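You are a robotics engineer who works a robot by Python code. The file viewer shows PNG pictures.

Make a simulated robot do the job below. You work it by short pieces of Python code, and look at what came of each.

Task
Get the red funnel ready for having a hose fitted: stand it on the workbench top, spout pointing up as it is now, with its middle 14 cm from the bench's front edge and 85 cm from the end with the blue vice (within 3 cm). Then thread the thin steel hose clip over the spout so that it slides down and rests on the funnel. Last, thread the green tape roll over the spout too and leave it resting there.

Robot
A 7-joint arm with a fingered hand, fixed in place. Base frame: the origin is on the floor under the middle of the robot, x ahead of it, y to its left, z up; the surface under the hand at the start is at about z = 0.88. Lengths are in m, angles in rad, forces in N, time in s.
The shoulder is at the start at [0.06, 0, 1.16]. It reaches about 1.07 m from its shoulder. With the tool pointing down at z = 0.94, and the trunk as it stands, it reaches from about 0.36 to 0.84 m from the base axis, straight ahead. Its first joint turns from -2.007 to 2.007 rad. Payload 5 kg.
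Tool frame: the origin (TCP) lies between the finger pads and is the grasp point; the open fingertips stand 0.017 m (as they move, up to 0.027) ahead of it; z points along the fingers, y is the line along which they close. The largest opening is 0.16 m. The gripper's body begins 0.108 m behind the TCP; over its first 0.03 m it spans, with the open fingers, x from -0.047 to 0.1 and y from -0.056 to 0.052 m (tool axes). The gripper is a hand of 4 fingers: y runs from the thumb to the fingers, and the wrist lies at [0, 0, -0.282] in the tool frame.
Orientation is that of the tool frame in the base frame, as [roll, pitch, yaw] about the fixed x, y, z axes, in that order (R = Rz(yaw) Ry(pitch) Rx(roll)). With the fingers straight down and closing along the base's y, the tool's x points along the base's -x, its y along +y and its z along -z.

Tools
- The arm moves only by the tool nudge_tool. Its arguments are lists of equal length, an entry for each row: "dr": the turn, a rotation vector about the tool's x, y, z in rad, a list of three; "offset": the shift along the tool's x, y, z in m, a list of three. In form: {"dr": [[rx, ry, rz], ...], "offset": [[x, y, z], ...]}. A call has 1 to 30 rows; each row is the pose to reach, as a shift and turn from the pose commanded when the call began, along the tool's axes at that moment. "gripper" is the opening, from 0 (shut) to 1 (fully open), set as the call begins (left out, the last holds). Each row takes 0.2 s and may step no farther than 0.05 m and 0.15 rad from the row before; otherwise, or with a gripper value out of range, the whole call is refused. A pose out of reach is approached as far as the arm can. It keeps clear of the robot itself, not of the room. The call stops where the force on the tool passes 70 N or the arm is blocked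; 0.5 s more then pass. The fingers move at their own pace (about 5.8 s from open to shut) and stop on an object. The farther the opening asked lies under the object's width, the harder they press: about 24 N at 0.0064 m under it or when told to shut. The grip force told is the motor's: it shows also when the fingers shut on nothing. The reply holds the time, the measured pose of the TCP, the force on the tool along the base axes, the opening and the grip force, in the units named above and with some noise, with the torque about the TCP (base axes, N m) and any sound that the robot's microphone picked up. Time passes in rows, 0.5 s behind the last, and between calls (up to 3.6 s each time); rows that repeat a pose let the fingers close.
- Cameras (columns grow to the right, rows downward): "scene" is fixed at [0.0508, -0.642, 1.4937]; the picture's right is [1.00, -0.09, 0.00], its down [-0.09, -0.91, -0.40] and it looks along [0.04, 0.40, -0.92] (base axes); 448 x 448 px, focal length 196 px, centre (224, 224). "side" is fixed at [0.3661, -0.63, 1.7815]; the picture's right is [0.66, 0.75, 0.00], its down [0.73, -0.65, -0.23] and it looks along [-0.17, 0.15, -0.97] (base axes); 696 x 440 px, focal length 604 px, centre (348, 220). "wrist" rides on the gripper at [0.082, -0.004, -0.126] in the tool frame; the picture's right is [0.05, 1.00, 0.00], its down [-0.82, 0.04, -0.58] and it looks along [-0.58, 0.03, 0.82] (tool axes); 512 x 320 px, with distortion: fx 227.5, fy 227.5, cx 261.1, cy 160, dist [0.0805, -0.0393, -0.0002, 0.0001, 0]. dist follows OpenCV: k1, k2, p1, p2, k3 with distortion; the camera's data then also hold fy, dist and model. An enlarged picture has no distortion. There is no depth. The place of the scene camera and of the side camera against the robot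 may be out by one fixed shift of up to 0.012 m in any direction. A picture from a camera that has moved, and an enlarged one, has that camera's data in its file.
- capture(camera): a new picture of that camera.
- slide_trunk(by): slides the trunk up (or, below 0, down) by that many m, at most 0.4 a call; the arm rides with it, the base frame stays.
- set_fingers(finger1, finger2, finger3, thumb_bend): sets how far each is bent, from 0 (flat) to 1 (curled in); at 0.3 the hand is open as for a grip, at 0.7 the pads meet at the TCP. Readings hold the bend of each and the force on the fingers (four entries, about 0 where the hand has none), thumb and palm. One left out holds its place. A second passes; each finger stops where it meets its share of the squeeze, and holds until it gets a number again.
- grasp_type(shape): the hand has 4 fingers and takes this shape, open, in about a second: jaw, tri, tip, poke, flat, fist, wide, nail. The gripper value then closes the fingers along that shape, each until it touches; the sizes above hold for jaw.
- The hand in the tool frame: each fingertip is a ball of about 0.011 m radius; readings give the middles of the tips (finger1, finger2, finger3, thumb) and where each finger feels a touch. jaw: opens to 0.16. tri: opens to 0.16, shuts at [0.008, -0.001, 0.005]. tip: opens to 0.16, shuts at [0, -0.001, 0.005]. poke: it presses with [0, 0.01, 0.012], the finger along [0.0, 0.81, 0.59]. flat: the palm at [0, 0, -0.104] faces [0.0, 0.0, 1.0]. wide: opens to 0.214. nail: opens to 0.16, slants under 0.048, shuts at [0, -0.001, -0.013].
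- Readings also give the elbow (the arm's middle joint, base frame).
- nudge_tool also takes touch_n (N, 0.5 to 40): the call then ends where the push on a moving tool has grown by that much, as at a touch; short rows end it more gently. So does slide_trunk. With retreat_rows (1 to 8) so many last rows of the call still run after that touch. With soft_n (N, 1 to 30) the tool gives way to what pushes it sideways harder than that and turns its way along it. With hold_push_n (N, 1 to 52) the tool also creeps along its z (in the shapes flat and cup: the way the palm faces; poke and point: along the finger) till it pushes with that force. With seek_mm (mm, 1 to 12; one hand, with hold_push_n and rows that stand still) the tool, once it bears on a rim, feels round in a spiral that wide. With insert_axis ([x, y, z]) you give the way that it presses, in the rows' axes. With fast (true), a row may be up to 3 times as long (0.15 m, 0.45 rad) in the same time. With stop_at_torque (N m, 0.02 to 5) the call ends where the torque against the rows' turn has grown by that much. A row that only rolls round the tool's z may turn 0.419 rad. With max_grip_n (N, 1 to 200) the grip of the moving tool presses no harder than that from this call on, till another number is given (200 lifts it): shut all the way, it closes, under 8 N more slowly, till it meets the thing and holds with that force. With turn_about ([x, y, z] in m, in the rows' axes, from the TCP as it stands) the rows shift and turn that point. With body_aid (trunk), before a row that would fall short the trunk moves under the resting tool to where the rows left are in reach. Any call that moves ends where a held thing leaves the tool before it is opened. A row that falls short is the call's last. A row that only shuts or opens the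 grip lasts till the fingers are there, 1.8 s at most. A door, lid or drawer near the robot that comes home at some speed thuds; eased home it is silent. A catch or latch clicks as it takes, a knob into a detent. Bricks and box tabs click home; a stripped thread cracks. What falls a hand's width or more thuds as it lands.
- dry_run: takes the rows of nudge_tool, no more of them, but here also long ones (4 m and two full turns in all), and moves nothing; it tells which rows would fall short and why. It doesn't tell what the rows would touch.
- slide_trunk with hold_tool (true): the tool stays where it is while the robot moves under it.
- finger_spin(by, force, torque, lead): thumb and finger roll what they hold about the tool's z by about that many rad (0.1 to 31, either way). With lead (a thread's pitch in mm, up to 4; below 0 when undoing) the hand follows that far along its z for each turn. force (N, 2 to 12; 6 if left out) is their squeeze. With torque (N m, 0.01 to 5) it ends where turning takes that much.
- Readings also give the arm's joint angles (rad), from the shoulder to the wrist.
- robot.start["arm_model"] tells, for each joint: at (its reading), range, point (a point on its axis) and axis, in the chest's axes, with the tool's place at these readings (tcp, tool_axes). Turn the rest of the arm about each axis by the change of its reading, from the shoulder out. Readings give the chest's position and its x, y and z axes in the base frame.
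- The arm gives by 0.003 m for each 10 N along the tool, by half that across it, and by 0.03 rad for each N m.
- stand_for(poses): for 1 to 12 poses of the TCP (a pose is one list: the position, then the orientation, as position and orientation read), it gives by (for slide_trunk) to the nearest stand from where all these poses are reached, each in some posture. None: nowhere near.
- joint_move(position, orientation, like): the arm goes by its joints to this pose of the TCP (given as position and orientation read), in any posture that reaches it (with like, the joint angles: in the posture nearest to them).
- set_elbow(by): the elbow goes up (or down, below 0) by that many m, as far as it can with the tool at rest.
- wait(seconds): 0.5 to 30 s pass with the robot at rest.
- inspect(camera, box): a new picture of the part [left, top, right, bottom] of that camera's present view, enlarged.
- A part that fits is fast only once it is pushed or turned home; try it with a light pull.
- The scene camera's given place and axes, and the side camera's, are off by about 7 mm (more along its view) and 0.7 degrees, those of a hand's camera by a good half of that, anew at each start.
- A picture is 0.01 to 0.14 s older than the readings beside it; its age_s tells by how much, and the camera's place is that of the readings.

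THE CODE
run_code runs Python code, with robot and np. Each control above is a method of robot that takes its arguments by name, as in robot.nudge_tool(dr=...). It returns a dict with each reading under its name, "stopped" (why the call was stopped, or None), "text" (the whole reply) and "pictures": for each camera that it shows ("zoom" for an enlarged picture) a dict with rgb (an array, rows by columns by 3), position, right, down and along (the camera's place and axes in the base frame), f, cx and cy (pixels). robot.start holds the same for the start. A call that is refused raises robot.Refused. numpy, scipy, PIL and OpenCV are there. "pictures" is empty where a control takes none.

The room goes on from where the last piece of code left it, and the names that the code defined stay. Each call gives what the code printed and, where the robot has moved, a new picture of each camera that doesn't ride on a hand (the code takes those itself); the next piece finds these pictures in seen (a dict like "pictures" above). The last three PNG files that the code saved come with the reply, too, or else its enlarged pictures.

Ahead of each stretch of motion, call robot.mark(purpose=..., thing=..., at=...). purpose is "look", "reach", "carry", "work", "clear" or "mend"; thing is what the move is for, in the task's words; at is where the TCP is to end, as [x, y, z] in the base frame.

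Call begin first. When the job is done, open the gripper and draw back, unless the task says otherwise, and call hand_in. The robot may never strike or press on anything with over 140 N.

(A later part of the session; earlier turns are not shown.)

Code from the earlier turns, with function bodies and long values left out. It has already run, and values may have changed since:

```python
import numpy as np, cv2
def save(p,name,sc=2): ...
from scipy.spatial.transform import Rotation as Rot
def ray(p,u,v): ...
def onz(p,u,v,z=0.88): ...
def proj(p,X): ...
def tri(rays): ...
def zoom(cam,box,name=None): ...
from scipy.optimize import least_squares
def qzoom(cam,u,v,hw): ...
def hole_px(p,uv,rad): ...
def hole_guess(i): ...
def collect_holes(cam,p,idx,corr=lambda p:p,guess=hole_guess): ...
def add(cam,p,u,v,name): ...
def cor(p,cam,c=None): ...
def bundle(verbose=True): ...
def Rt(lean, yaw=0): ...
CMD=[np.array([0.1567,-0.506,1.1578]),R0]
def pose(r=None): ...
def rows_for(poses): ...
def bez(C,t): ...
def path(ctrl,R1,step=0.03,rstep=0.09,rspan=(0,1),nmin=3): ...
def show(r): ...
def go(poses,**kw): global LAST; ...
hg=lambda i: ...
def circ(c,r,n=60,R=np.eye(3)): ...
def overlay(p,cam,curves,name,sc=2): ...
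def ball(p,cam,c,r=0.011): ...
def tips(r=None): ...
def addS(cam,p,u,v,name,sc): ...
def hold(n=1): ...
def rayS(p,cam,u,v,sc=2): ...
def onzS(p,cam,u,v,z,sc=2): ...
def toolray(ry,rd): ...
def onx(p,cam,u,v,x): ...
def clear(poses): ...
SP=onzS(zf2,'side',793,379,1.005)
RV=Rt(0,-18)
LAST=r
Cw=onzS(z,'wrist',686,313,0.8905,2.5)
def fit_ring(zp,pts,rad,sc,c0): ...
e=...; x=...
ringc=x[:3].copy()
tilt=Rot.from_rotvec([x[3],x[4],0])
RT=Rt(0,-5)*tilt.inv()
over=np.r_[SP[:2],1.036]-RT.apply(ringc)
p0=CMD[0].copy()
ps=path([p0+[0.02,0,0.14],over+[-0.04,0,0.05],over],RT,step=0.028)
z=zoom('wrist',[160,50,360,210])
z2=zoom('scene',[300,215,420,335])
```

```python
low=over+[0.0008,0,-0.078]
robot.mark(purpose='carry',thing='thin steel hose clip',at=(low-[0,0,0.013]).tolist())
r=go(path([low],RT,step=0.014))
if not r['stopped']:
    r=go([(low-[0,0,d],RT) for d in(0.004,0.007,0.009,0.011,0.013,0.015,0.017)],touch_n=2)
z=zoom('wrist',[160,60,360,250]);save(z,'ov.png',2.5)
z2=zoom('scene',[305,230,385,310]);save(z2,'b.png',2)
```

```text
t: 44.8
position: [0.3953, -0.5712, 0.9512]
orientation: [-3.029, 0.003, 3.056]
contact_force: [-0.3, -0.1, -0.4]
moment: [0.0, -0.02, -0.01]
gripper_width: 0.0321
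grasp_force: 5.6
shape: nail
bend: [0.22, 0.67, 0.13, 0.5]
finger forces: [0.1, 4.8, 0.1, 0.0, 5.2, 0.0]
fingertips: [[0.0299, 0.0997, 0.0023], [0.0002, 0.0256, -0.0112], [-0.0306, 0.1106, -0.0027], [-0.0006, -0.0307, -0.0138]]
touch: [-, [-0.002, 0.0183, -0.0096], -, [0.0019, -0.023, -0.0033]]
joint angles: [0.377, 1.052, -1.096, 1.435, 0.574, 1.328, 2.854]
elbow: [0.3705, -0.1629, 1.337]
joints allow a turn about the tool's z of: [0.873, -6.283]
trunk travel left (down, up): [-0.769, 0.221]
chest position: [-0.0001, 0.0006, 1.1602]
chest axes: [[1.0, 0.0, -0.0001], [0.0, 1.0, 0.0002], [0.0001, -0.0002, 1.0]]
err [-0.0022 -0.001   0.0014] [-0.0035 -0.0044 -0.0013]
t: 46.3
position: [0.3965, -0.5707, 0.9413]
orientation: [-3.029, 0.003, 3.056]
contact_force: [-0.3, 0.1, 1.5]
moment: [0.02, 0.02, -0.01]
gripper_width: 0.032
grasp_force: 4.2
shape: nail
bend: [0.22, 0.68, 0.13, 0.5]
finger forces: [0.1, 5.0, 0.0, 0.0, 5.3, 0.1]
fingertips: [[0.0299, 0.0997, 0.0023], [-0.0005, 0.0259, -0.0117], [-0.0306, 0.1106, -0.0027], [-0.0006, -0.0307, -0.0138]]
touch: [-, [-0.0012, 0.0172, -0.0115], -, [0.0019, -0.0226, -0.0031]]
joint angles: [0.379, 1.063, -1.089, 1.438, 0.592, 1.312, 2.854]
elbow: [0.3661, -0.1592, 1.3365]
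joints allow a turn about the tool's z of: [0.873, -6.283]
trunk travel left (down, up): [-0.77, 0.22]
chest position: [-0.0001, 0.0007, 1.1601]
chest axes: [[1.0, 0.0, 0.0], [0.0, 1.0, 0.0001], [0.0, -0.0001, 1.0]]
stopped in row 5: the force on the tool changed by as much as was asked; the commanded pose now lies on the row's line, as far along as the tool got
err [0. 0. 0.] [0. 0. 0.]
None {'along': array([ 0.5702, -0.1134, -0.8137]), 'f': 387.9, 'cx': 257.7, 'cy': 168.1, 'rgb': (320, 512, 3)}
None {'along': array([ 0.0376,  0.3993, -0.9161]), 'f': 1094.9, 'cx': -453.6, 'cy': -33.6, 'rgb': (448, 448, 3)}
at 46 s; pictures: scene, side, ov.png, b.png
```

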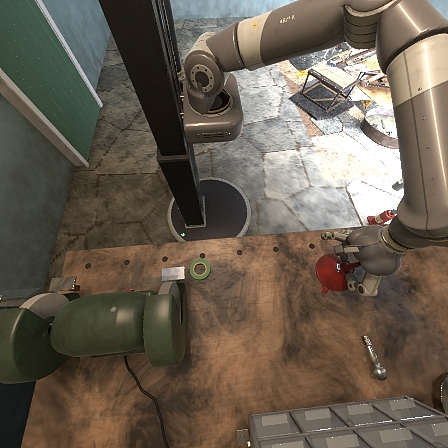

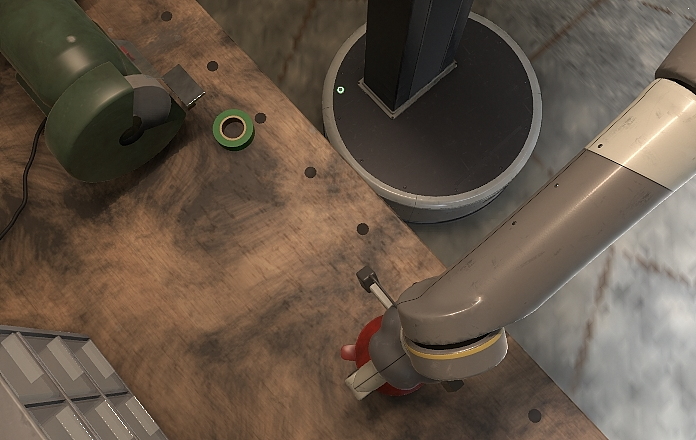

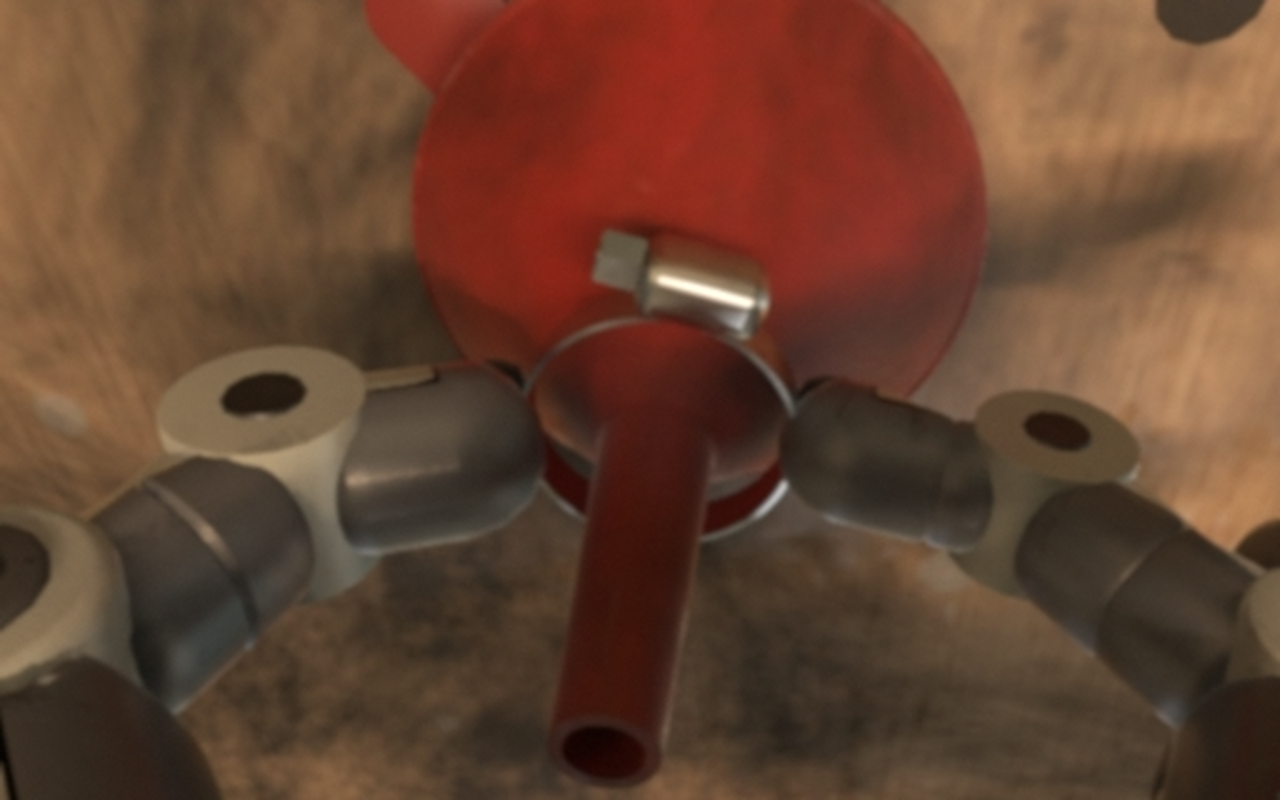

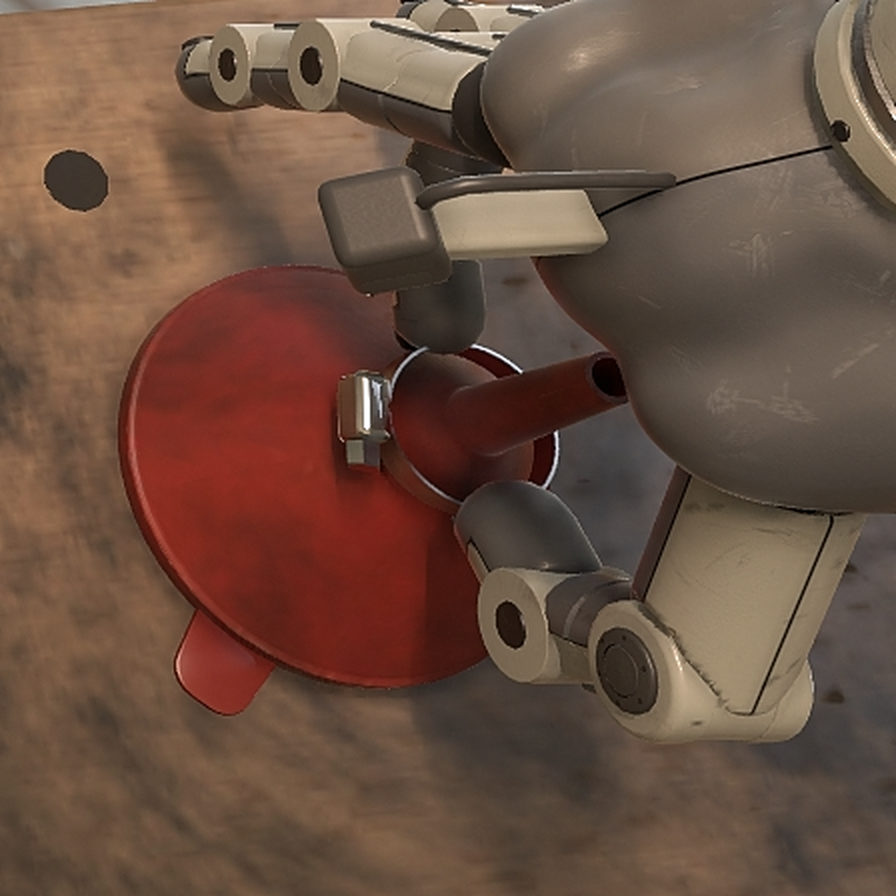

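```python
CMD[1]=RT
robot.mark(purpose='clear',thing='thin steel hose clip',at=(CMD[0]+[-0.05,0,0.06]).tolist())
r=go(hold(1),gripper=0.28)
r=robot.grasp_type(shape='tip');LAST=r;print(r['text'])
RP=Rt(18,-5)
TP=np.array([-0.0191,-0.5272,0.8955])
gP=TP-RP.apply([0,0,0.005])
preP=gP+[0.008,0,0.035]
p0=CMD[0].copy()
ps=path([p0+[-0.04,0,0.11],preP+[0.05,0,0.10],preP],RP,step=0.034,rspan=(0.1,0.85))
print(len(ps),clear(ps),clear([(gP,RP)]));dr=robot.dry_run(**rows_for(ps+[(gP,RP)]))['text'];print(dr)
assert clear(ps+[(gP,RP)])>0.01 and 'every row' in dr
robot.mark(purpose='reach',thing='green tape roll',at=gP.tolist())
r=go(ps,gripper=0.48)
z=zoom('wrist',[160,60,360,210]);overlay(z,'wrist',[ball(z,'wrist',c) for c in tips()]+[circ([*TP[:2],0.899],0.0312),circ([*TP[:2],0.899],0.0174)],'ov.png',2.5)
z2=zoom('side',[340,310,457,394]);overlay(z2,'side',[circ(SP,0.0062),circ([*SP[:2],0.948],0.0208)],'b.png',2)
z3=zoom('side',[110,40,310,200]);save(z3,'c.png',2)
```

```text
t: 47.3
position: [0.3965, -0.5708, 0.941]
orientation: [-3.029, 0.003, 3.056]
contact_force: [0.2, 0.5, -0.1]
mean force: [0.13, 0.31, 0.67]
moment: [-0.02, 0.02, 0.03]
gripper_width: 0.0466
grasp_force: 0.1
shape: nail
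bend: [0.1, 0.63, 0.08, 0.46]
finger forces: [0.1, 0.0, 0.0, 0.0, 0.1, 0.0]
fingertips: [[0.0298, 0.1133, -0.0062], [0.0002, 0.0325, -0.0105], [-0.0303, 0.1157, -0.007], [0.0004, -0.0352, -0.0135]]
joint angles: [0.379, 1.065, -1.089, 1.438, 0.592, 1.311, 2.854]
elbow: [0.3661, -0.1592, 1.3365]
joints allow a turn about the tool's z of: [0.873, -6.283]
trunk travel left (down, up): [-0.77, 0.22]
chest position: [-0.0001, 0.0006, 1.1602]
chest axes: [[1.0, 0.0, -0.0001], [0.0, 1.0, 0.0001], [0.0001, -0.0001, 1.0]]
err [ 0.     -0.0001 -0.0003] [-0.0035 -0.0044 -0.0013]
t: 48.2
position: [0.3966, -0.5708, 0.941]
orientation: [-3.029, 0.003, 3.056]
contact_force: [0.2, -0.1, 0.1]
moment: [-0.01, 0.02, 0.05]
gripper_width: 0.1588
grasp_force: 0.0
shape: tip
bend: [0.02, 0.31, 0.02, 0.31]
finger forces: [0.0, 0.0, 0.0, 0.1, 0.0, 0.0]
fingertips: [[0.0297, 0.1241, -0.014], [-0.0004, 0.089, 0.0055], [-0.0301, 0.1232, -0.0126], [-0.0003, -0.0919, 0.0043]]
joint angles: [0.379, 1.065, -1.089, 1.438, 0.592, 1.311, 2.854]
elbow: [0.3661, -0.1592, 1.3365]
trunk travel left (down, up): [-0.77, 0.22]
chest position: [-0.0001, 0.0006, 1.1602]
chest axes: [[1.0, 0.0, -0.0001], [0.0, 1.0, 0.0001], [0.0001, -0.0001, 1.0]]
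18 0.022509925506011885 0.014509925506011878
every row is in reach
fingertips at the last pose, as now bent (base frame): [[-0.032, -0.402, 0.923], [-0.012, -0.439, 0.895], [0.025, -0.408, 0.904], [-0.027, -0.62, 0.896]]
t: 52.3
position: [-0.0108, -0.5268, 0.9351]
orientation: [3.138, -0.309, 3.061]
contact_force: [0.2, 0.1, 0.3]
moment: [0.0, 0.01, 0.01]
gripper_width: 0.0767
grasp_force: 0.0
shape: tip
bend: [0.04, 0.51, 0.01, 0.51]
finger forces: [0.1, 0.1, 0.0, 0.0, 0.0, 0.1]
fingertips: [[0.029, 0.1202, -0.0108], [0.0005, 0.0487, 0.0057], [-0.03, 0.1247, -0.015], [-0.0002, -0.0514, 0.0032]]
joint angles: [0.717, 0.965, -1.159, 1.834, 0.41, 1.086, 2.389]
elbow: [0.2814, -0.2416, 1.3671]
joints allow a turn about the tool's z of: [1.396, -6.283]
trunk travel left (down, up): [-0.77, 0.22]
chest position: [-0.0001, 0.0007, 1.1604]
chest axes: [[1.0, 0.0, -0.0001], [0.0, 1.0, 0.0001], [0.0001, -0.0001, 1.0]]
err [-0.0012  0.0005 -0.0002] [-0.0015 -0.0051 -0.0064]
None {'along': array([ 0.3014,  0.0087, -0.9535]), 'f': 490.2, 'cx': 258.1, 'cy': 212.5, 'rgb': (320, 512, 3)}
None {'along': array([-0.1698,  0.1501, -0.974 ]), 'f': 3166.1, 'cx': 83.5, 'cy': -471.4, 'rgb': (440, 696, 3)}
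None {'along': array([-0.1698,  0.1501, -0.974 ]), 'f': 1662.2, 'cx': 727.5, 'cy': 495.0, 'rgb': (440, 696, 3)}
at 52 s; pictures: scene, side, ov.png, b.png, c.png
```

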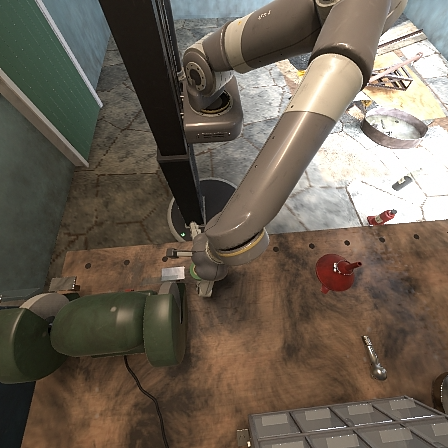

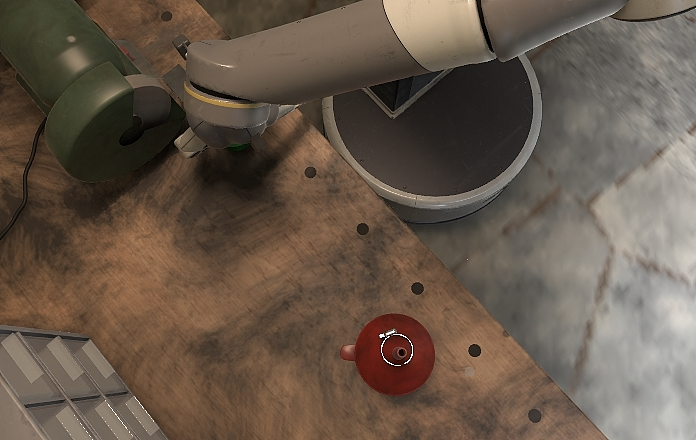

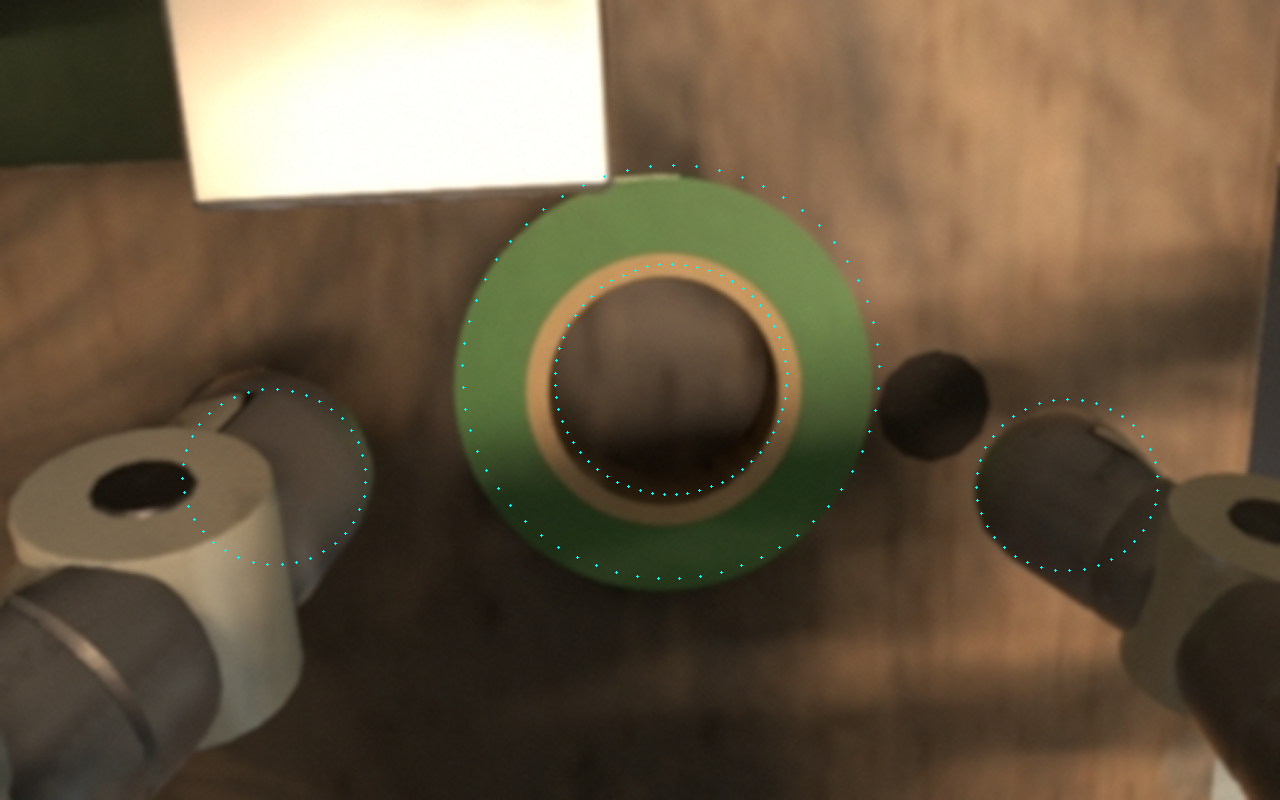

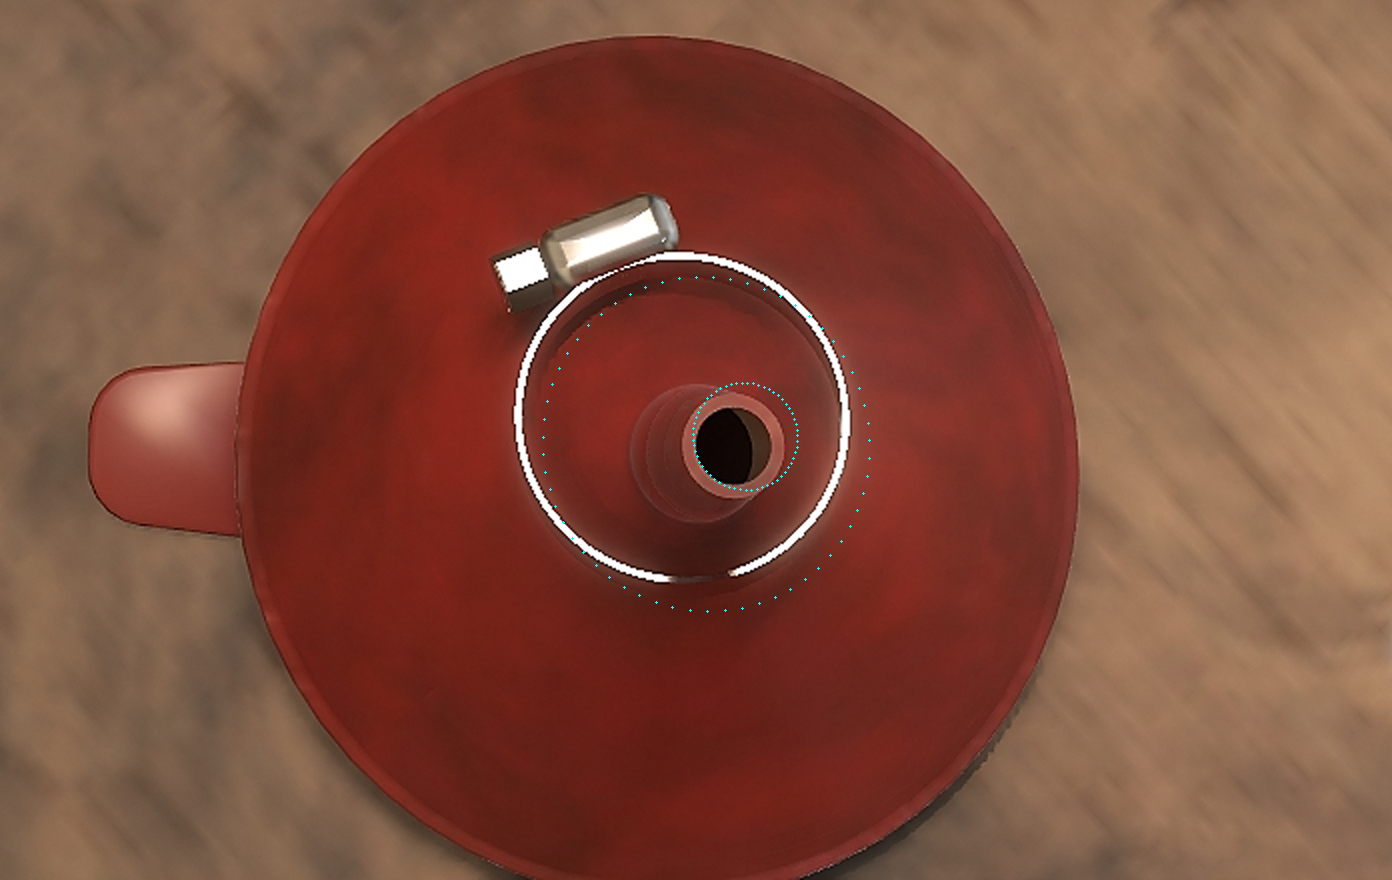

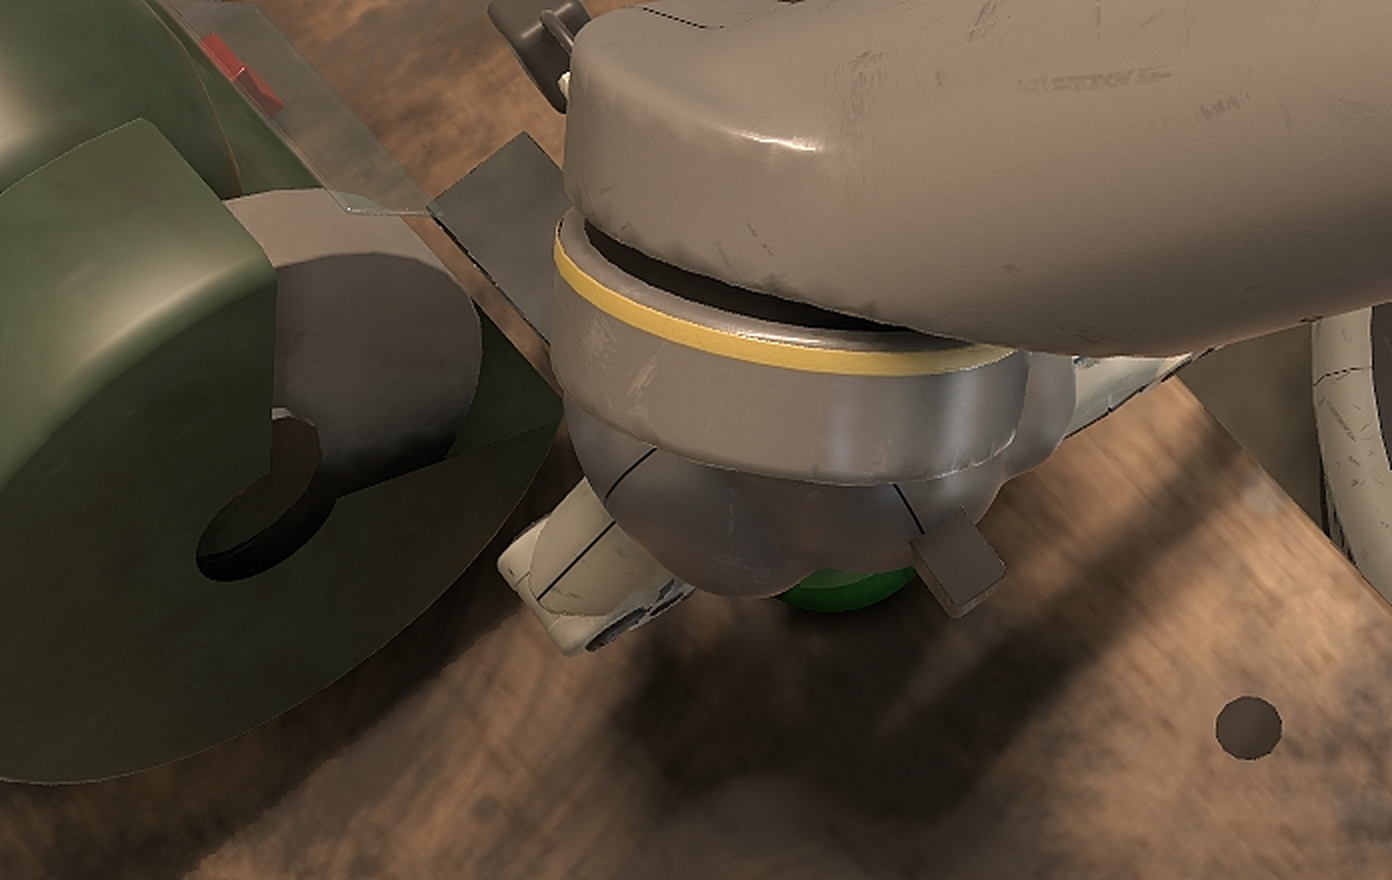

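```python
SP=onzS(z2,'side',734,446,1.005);print(SP)
print(onzS(z,'wrist',664,389,0.899,2.5))
TP=np.array([-0.0186,-0.5277,0.8955])
gP=TP-RP.apply([0,0,0.005])+[0.0005,0,0]
ps=path([gP+[0,0,0.014],gP+[0,0,0.004]],RP,step=0.008)+[(gP+[0,0,dz],RP) for dz in(0.002,0.0005,-0.001,-0.002)]
r=go(ps,gripper=0.45,touch_n=2.5)
z=zoom('wrist',[160,70,360,220]);overlay(z,'wrist',[ball(z,'wrist',c) for c in tips()]+[circ([*TP[:2],0.899],0.0312),circ([*TP[:2],0.899],0.0174)],'ov.png',2.5)
print(tips(),tips()[[1,3]].mean(0))
```

```text
[ 0.3968 -0.5737  1.005 ]
[-0.0181 -0.5282  0.899 ]
t: 55.3
position: [-0.0155, -0.528, 0.9]
orientation: [3.139, -0.31, 3.061]
contact_force: [0.3, 0.7, 1.2]
moment: [0.01, -0.04, 0.02]
gripper_width: 0.0716
grasp_force: 0.1
shape: tip
bend: [0.03, 0.52, 0.02, 0.52]
finger forces: [0.1, 0.4, 0.0, 0.0, 0.5, 0.0]
fingertips: [[0.0299, 0.1218, -0.0132], [0.0001, 0.0469, 0.0054], [-0.0305, 0.1217, -0.0129], [-0.0004, -0.0486, 0.0041]]
touch: [-, -, -, [-0.0085, -0.0547, 0.0175]]
joint angles: [0.759, 1.007, -1.101, 1.836, 0.473, 1.016, 2.395]
elbow: [0.2812, -0.2564, 1.3504]
joints allow a turn about the tool's z of: [1.396, -6.283]
trunk travel left (down, up): [-0.769, 0.221]
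chest position: [-0.0001, -0.0002, 1.1598]
chest axes: [[1.0, 0.0, 0.0], [0.0, 1.0, 0.0001], [0.0, -0.0001, 1.0]]
stopped in row 10: the force on the tool changed by as much as was asked; the commanded pose now lies on the row's line, as far along as the tool got
err [0. 0. 0.] [0. 0. 0.]
None {'along': array([ 0.3011,  0.007 , -0.9536]), 'f': 489.7, 'cx': 258.2, 'cy': 191.4, 'rgb': (320, 512, 3)}
[[-0.03   -0.4047  0.922 ]
 [-0.0134 -0.4811  0.895 ]
 [ 0.0273 -0.4094  0.9033]
 [-0.0203 -0.5764  0.8959]] [-0.0169 -0.5287  0.8954]
at 55 s; pictures: scene, side, ov.png
```

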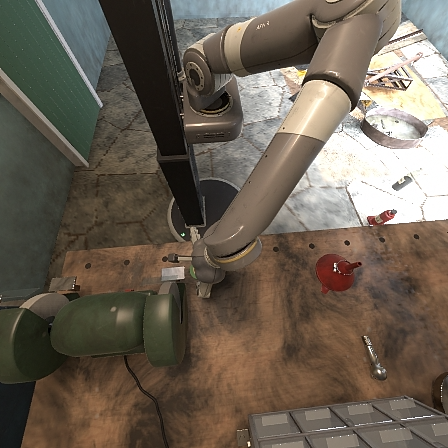

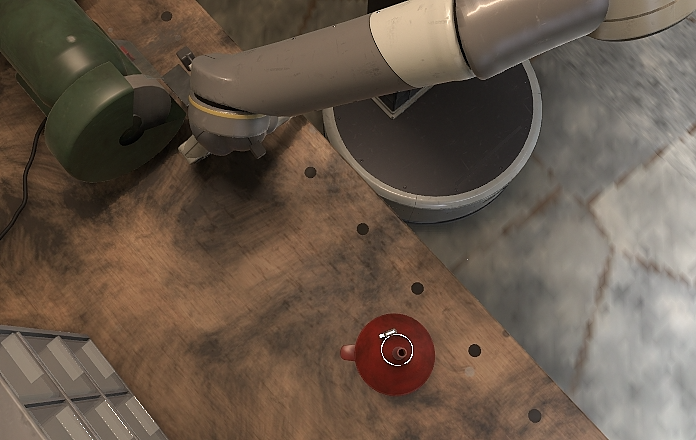

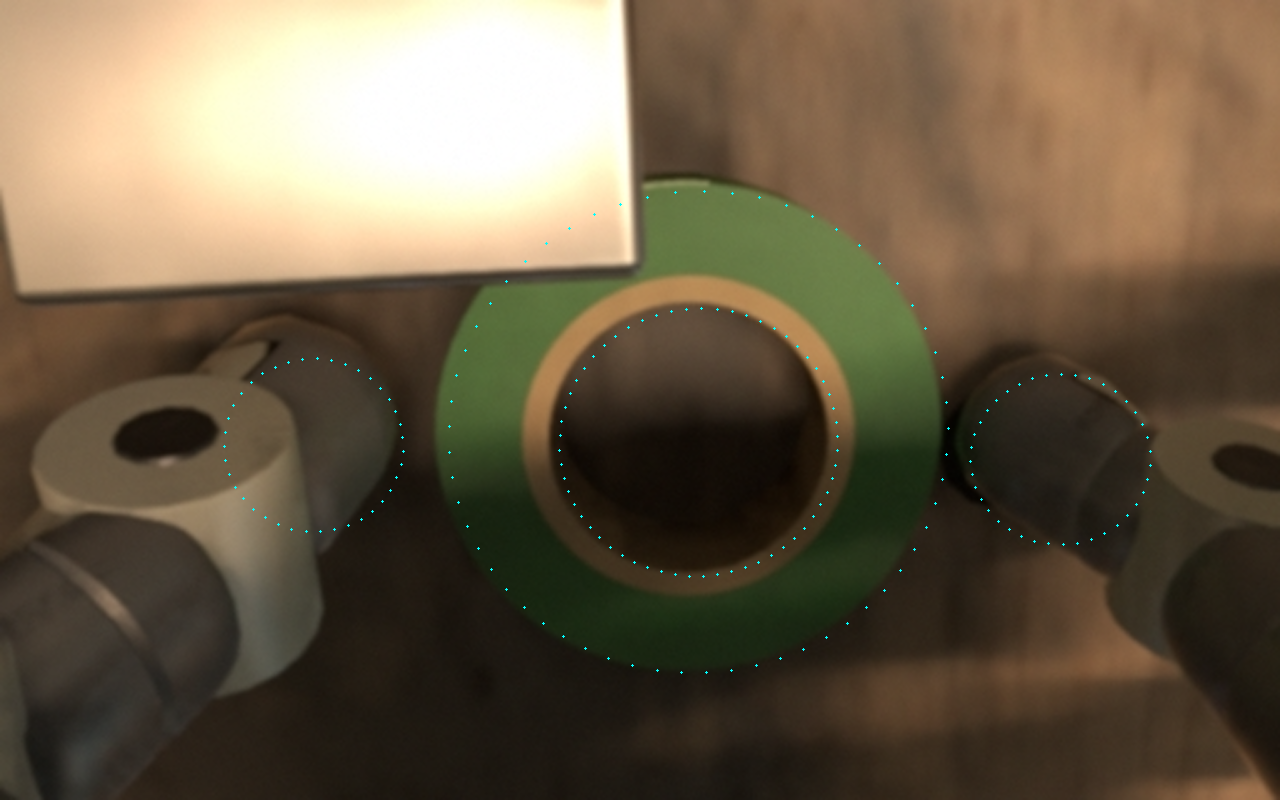

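```python
CMD[1]=RP
p0=CMD[0]+[-0.0004,0.0006,0.0003]
robot.mark(purpose='carry',thing='green tape roll',at=[0.398,-0.574,0.968])
r=go([(p0,RP)]*6+[(p0+[0.3*d,0,d],RP) for d in(0.004,0.011,0.02,0.029)],gripper=0.3,max_grip_n=8)
z=zoom('wrist',[160,70,360,220]);overlay(z,'wrist',[ball(z,'wrist',c) for c in tips()],'ov.png',2.5)
```

```text
t: 58.3
position: [-0.0072, -0.5287, 0.9301]
orientation: [3.139, -0.31, 3.061]
contact_force: [0.6, 0.0, 0.3]
moment: [-0.04, -0.01, 0.01]
gripper_width: 0.0553
grasp_force: 7.9
shape: tip
bend: [0.27, 0.57, 0.26, 0.56]
finger forces: [0.1, 7.2, 0.0, 0.1, 7.2, 0.0]
fingertips: [[0.0288, 0.0943, 0.0048], [0.0011, 0.0384, 0.0059], [-0.03, 0.0966, 0.0039], [0.0003, -0.0416, 0.004]]
touch: [-, [0.0008, 0.0306, 0.0061], -, [0.0007, -0.03, 0.004]]
joint angles: [0.717, 0.969, -1.15, 1.834, 0.414, 1.075, 2.4]
elbow: [0.2801, -0.2464, 1.3668]
joints allow a turn about the tool's z of: [1.396, -6.283]
trunk travel left (down, up): [-0.769, 0.221]
chest position: [-0.0, -0.0001, 1.1598]
chest axes: [[1.0, 0.0, -0.0001], [0.0, 1.0, 0.0], [0.0001, 0.0, 1.0]]
err [ 0.     -0.0013  0.0008] [-0.0005 -0.0042 -0.0064]
None {'along': array([ 0.3026,  0.0081, -0.9531]), 'f': 489.7, 'cx': 258.2, 'cy': 191.4, 'rgb': (320, 512, 3)}
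at 58 s; pictures: scene, side, ov.png
```

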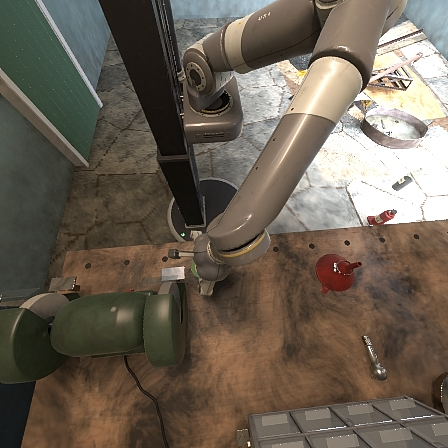

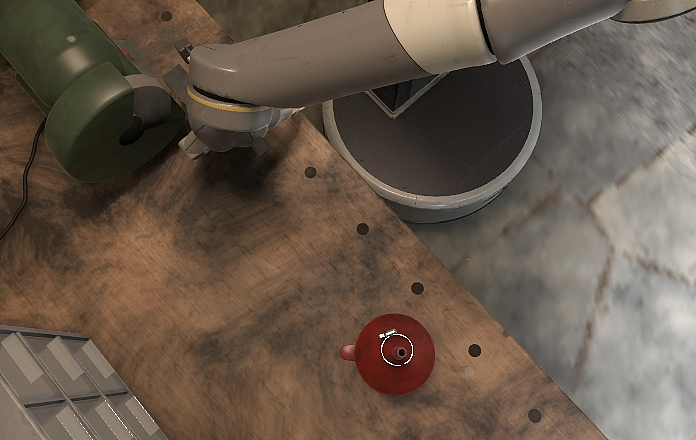

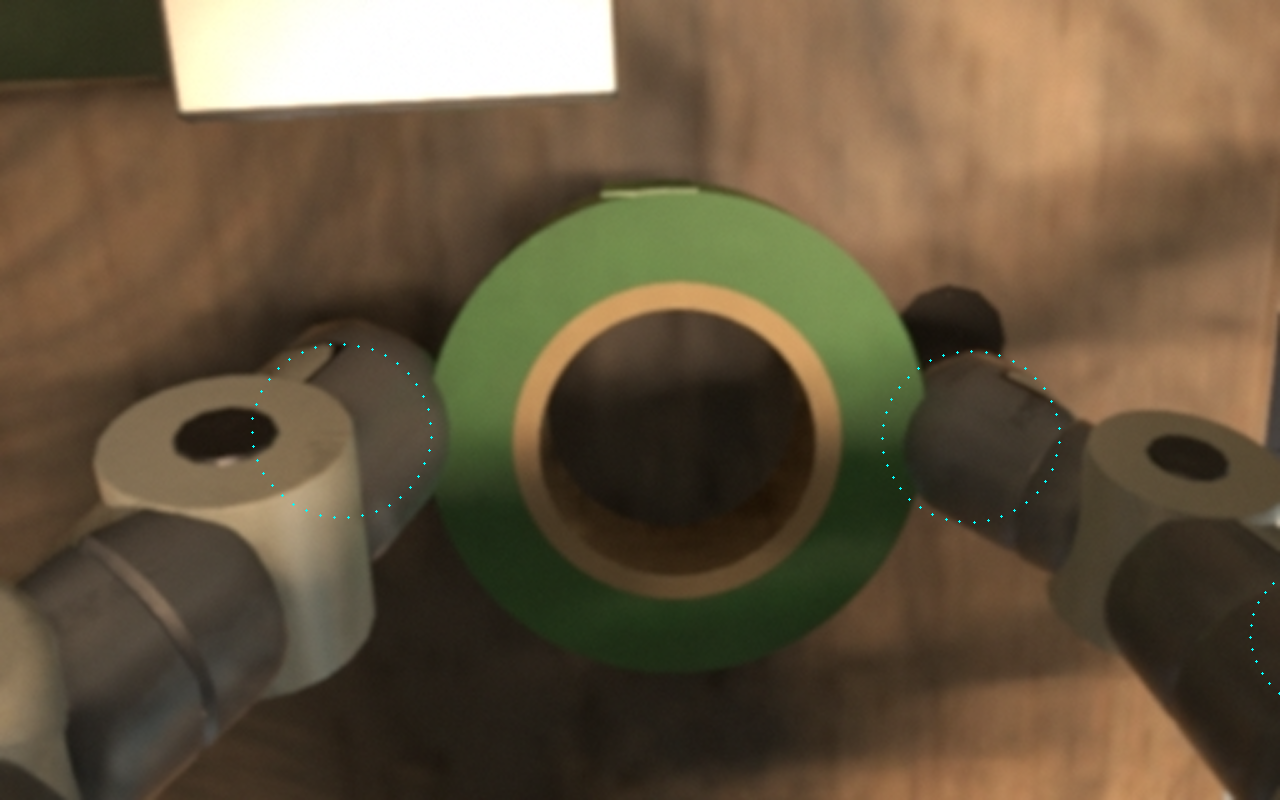

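```python
def fit_rings(zp,groups,sc,x0):
    G=[([toolray(rayS(zp,'wrist',u,v,sc),LAST) for u,v in pts],rad,dz) for pts,rad,dz in groups]
    def res(x):
        n=Rot.from_rotvec([x[3],x[4],0]).apply([0,0,1]);out=[]
        for rays,rad,dz in G:
            c=x[:3]+n*dz
            for o,d in rays:
                X=o+d*((c-o)@n)/(d@n);out.append((np.linalg.norm(X-c)-rad)/0.0003)
        return out+[(x[2]-x0[2])/0.002]
    sol=least_squares(res,x0);return sol.x,np.abs(sol.fun).max()
x,e=fit_rings(z,[([(540,440),(678,309),(816,442),(678,576)],0.0174,0),([(678,672),(500,255),(850,252),(500,612),(850,607)],0.0312,0),([(678,525),(600,500),(758,495)],0.0174,0.0185)],2.5,[0.001,0,0.001,0,-0.3]);print(x,e)
ringc=x[:3].copy();nb=RP.apply(Rot.from_rotvec([x[3],x[4],0]).apply([0,0,1]));print(nb)
fix=Rot.align_vectors([[0,0,-1]],[nb])[0];print(fix.as_rotvec())
assert fix.magnitude()<0.2 and np.linalg.norm(ringc)<0.008
RT2=Rot.from_euler('z',15,degrees=True)*fix*RP
over=np.r_[SP[:2],1.043]-RT2.apply(ringc)+[0.001,0,0]
p0=CMD[0].copy()
ps=path([p0+[0.06,0,0.13],over+[-0.04,0,0.045],over],RT2,step=0.03,rspan=(0.15,0.9))
dr=robot.dry_run(**rows_for(ps+[(over-[0,0,0.08],RT2)]))['text'];print(len(ps),clear(ps),dr)
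assert 'every row' in dr and clear(ps)>0.012
r=go(ps)
z=zoom('wrist',[160,60,360,210]);overlay(z,'wrist',[circ(SP,0.0062),circ([*SP[:2],1.043],0.0174)],'ov.png',2.5)
z2=zoom('scene',[300,215,420,335]);overlay(z2,'scene',[circ(SP,0.0062),circ([*SP[:2],1.043],0.0174),circ([*SP[:2],1.043],0.0312),circ([*SP[:2],1.0245],0.0312)],'b.png',2)
```

```text
[ 0.0023  0.0005 -0.0005 -0.0152 -0.2832] 2.119201306701018
[-0.0295  0.0176 -0.9994]
[-0.0176 -0.0295  0.    ]
20 0.0248282017158163 every row is in reach
fingertips at the last pose, as now bent (base frame): [[0.352, -0.486, 0.965], [0.39, -0.537, 0.956], [0.409, -0.475, 0.949], [0.404, -0.614, 0.959]]
t: 62.6
position: [0.3995, -0.5748, 1.0409]
orientation: [-3.136, -0.285, -2.974]
contact_force: [-0.1, -0.3, 0.3]
moment: [0.03, -0.02, -0.02]
gripper_width: 0.0553
grasp_force: 8.6
shape: tip
bend: [0.27, 0.57, 0.26, 0.56]
finger forces: [0.1, 7.2, 0.1, 0.1, 7.1, 0.0]
fingertips: [[0.0288, 0.0943, 0.0048], [0.0011, 0.0384, 0.0059], [-0.03, 0.0966, 0.0039], [0.0003, -0.0416, 0.004]]
touch: [-, [-0.0004, 0.0302, 0.0062], -, [-0.0001, -0.0305, 0.0046]]
joint angles: [0.438, 1.086, -1.138, 1.058, 0.094, 1.792, 2.651]
elbow: [0.3631, -0.182, 1.3231]
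joints allow a turn about the tool's z of: [1.222, -6.283]
trunk travel left (down, up): [-0.769, 0.221]
chest position: [0.0001, -0.0004, 1.1598]
chest axes: [[1.0, 0.0, -0.0001], [0.0, 1.0, 0.0002], [0.0001, -0.0002, 1.0]]
err [-0.0004 -0.0009 -0.001 ] [-0.0106  0.0018  0.0022]
None {'along': array([ 0.3138,  0.08  , -0.9461]), 'f': 490.2, 'cx': 258.1, 'cy': 212.5, 'rgb': (320, 512, 3)}
None {'along': array([ 0.0376,  0.3993, -0.9161]), 'f': 729.9, 'cx': -283.7, 'cy': 33.6, 'rgb': (448, 448, 3)}
at 63 s; pictures: scene, side, ov.png, b.png
```

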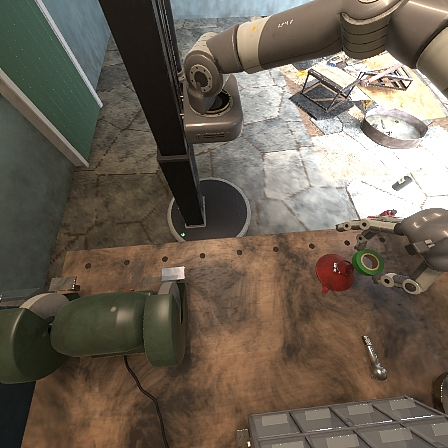

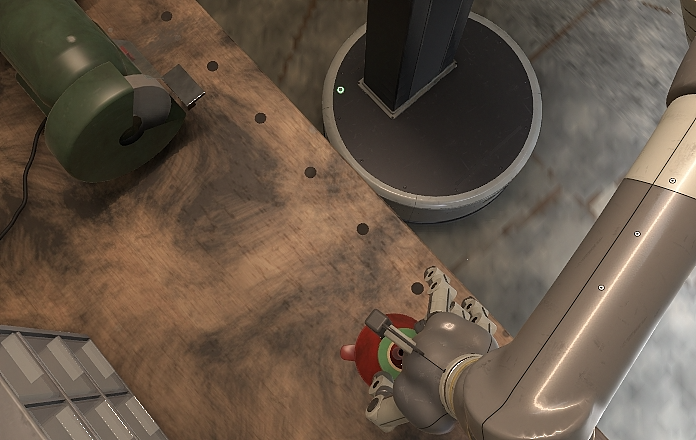

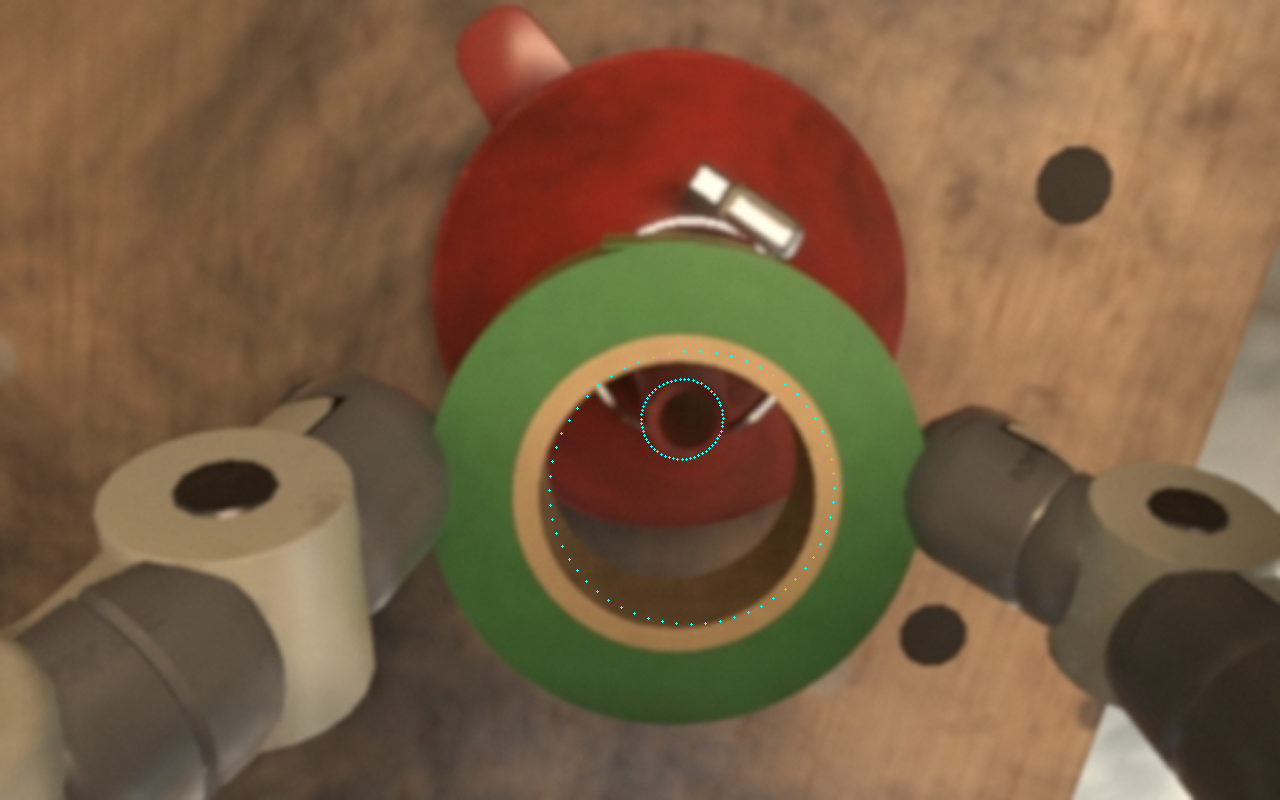

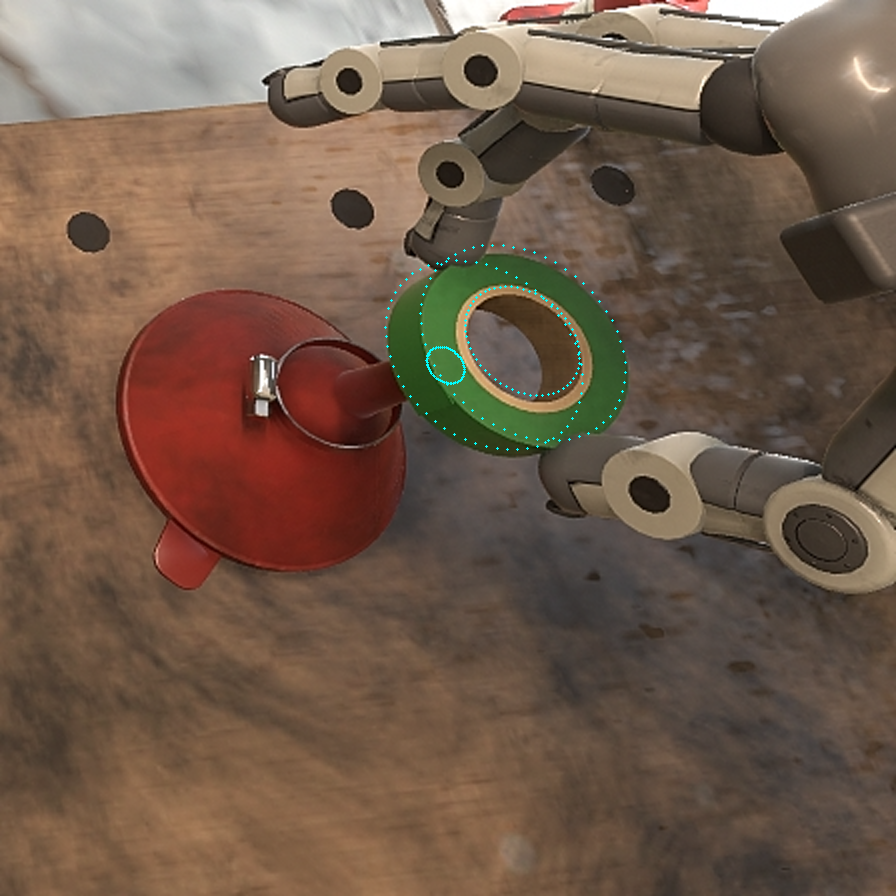

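```python
low=over+[-0.001,0.002,-0.063]
robot.mark(purpose='carry',thing='green tape roll',at=(low-[0,0,0.012]).tolist())
r=go(path([over+[-0.001,0.002,-0.012],low],RT2,step=0.013))
if not r['stopped']:
    r=go([(low-[0,0,d],RT2) for d in(0.004,0.007,0.009,0.011,0.013,0.015,0.017)],touch_n=2.5)
z=zoom('wrist',[160,60,360,250]);save(z,'ov.png',2.5)
z2=zoom('scene',[305,230,385,310]);save(z2,'b.png',2)
```

```text
t: 64.3
position: [0.3979, -0.5721, 0.9786]
orientation: [-3.134, -0.282, -2.972]
contact_force: [1.1, 0.3, -0.4]
moment: [0.01, 0.03, 0.0]
gripper_width: 0.0553
grasp_force: 8.1
shape: tip
bend: [0.27, 0.57, 0.26, 0.56]
finger forces: [0.0, 7.1, 0.0, 0.1, 7.2, 0.0]
fingertips: [[0.0288, 0.0943, 0.0048], [0.0011, 0.0384, 0.0059], [-0.03, 0.0966, 0.0039], [0.0003, -0.0416, 0.004]]
touch: [-, [-0.0003, 0.0298, 0.0062], -, [0.0, -0.0296, 0.0043]]
joint angles: [0.414, 1.148, -1.119, 1.14, 0.202, 1.653, 2.702]
elbow: [0.3752, -0.1764, 1.3035]
joints allow a turn about the tool's z of: [1.222, -6.283]
trunk travel left (down, up): [-0.769, 0.221]
chest position: [0.0001, -0.0003, 1.1598]
chest axes: [[1.0, 0.0, -0.0002], [0.0, 1.0, 0.0002], [0.0002, -0.0002, 1.0]]
err [-0.001  -0.0002 -0.0003] [-0.0081 -0.0012  0.0004]
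t: 65.8
position: [0.398, -0.5724, 0.9716]
orientation: [-3.134, -0.284, -2.972]
contact_force: [0.2, 0.2, 1.4]
moment: [-0.01, -0.03, 0.0]
gripper_width: 0.0553
grasp_force: 7.7
shape: tip
bend: [0.27, 0.57, 0.26, 0.56]
finger forces: [0.0, 7.2, 0.1, 0.0, 7.2, 0.0]
fingertips: [[0.0288, 0.0943, 0.0048], [0.0011, 0.0384, 0.0059], [-0.03, 0.0966, 0.0039], [0.0003, -0.0416, 0.004]]
touch: [-, [-0.0003, 0.0295, 0.0059], -, [0.0, -0.0314, 0.0046]]
joint angles: [0.417, 1.157, -1.114, 1.14, 0.215, 1.639, 2.707]
elbow: [0.3756, -0.1781, 1.2984]
joints allow a turn about the tool's z of: [1.222, -6.283]
trunk travel left (down, up): [-0.769, 0.221]
chest position: [-0.0, -0.0002, 1.1597]
chest axes: [[1.0, 0.0, -0.0001], [0.0, 1.0, 0.0001], [0.0001, -0.0001, 1.0]]
stopped in row 5: the force on the tool changed by as much as was asked; the commanded pose now lies on the row's line, as far along as the tool got
err [0. 0. 0.] [0. 0. 0.]
None {'along': array([ 0.317 ,  0.0803, -0.9451]), 'f': 387.9, 'cx': 257.7, 'cy': 168.1, 'rgb': (320, 512, 3)}
None {'along': array([ 0.0376,  0.3993, -0.9161]), 'f': 1094.9, 'cx': -453.6, 'cy': -33.6, 'rgb': (448, 448, 3)}
at 66 s; pictures: scene, side, ov.png, b.png
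```

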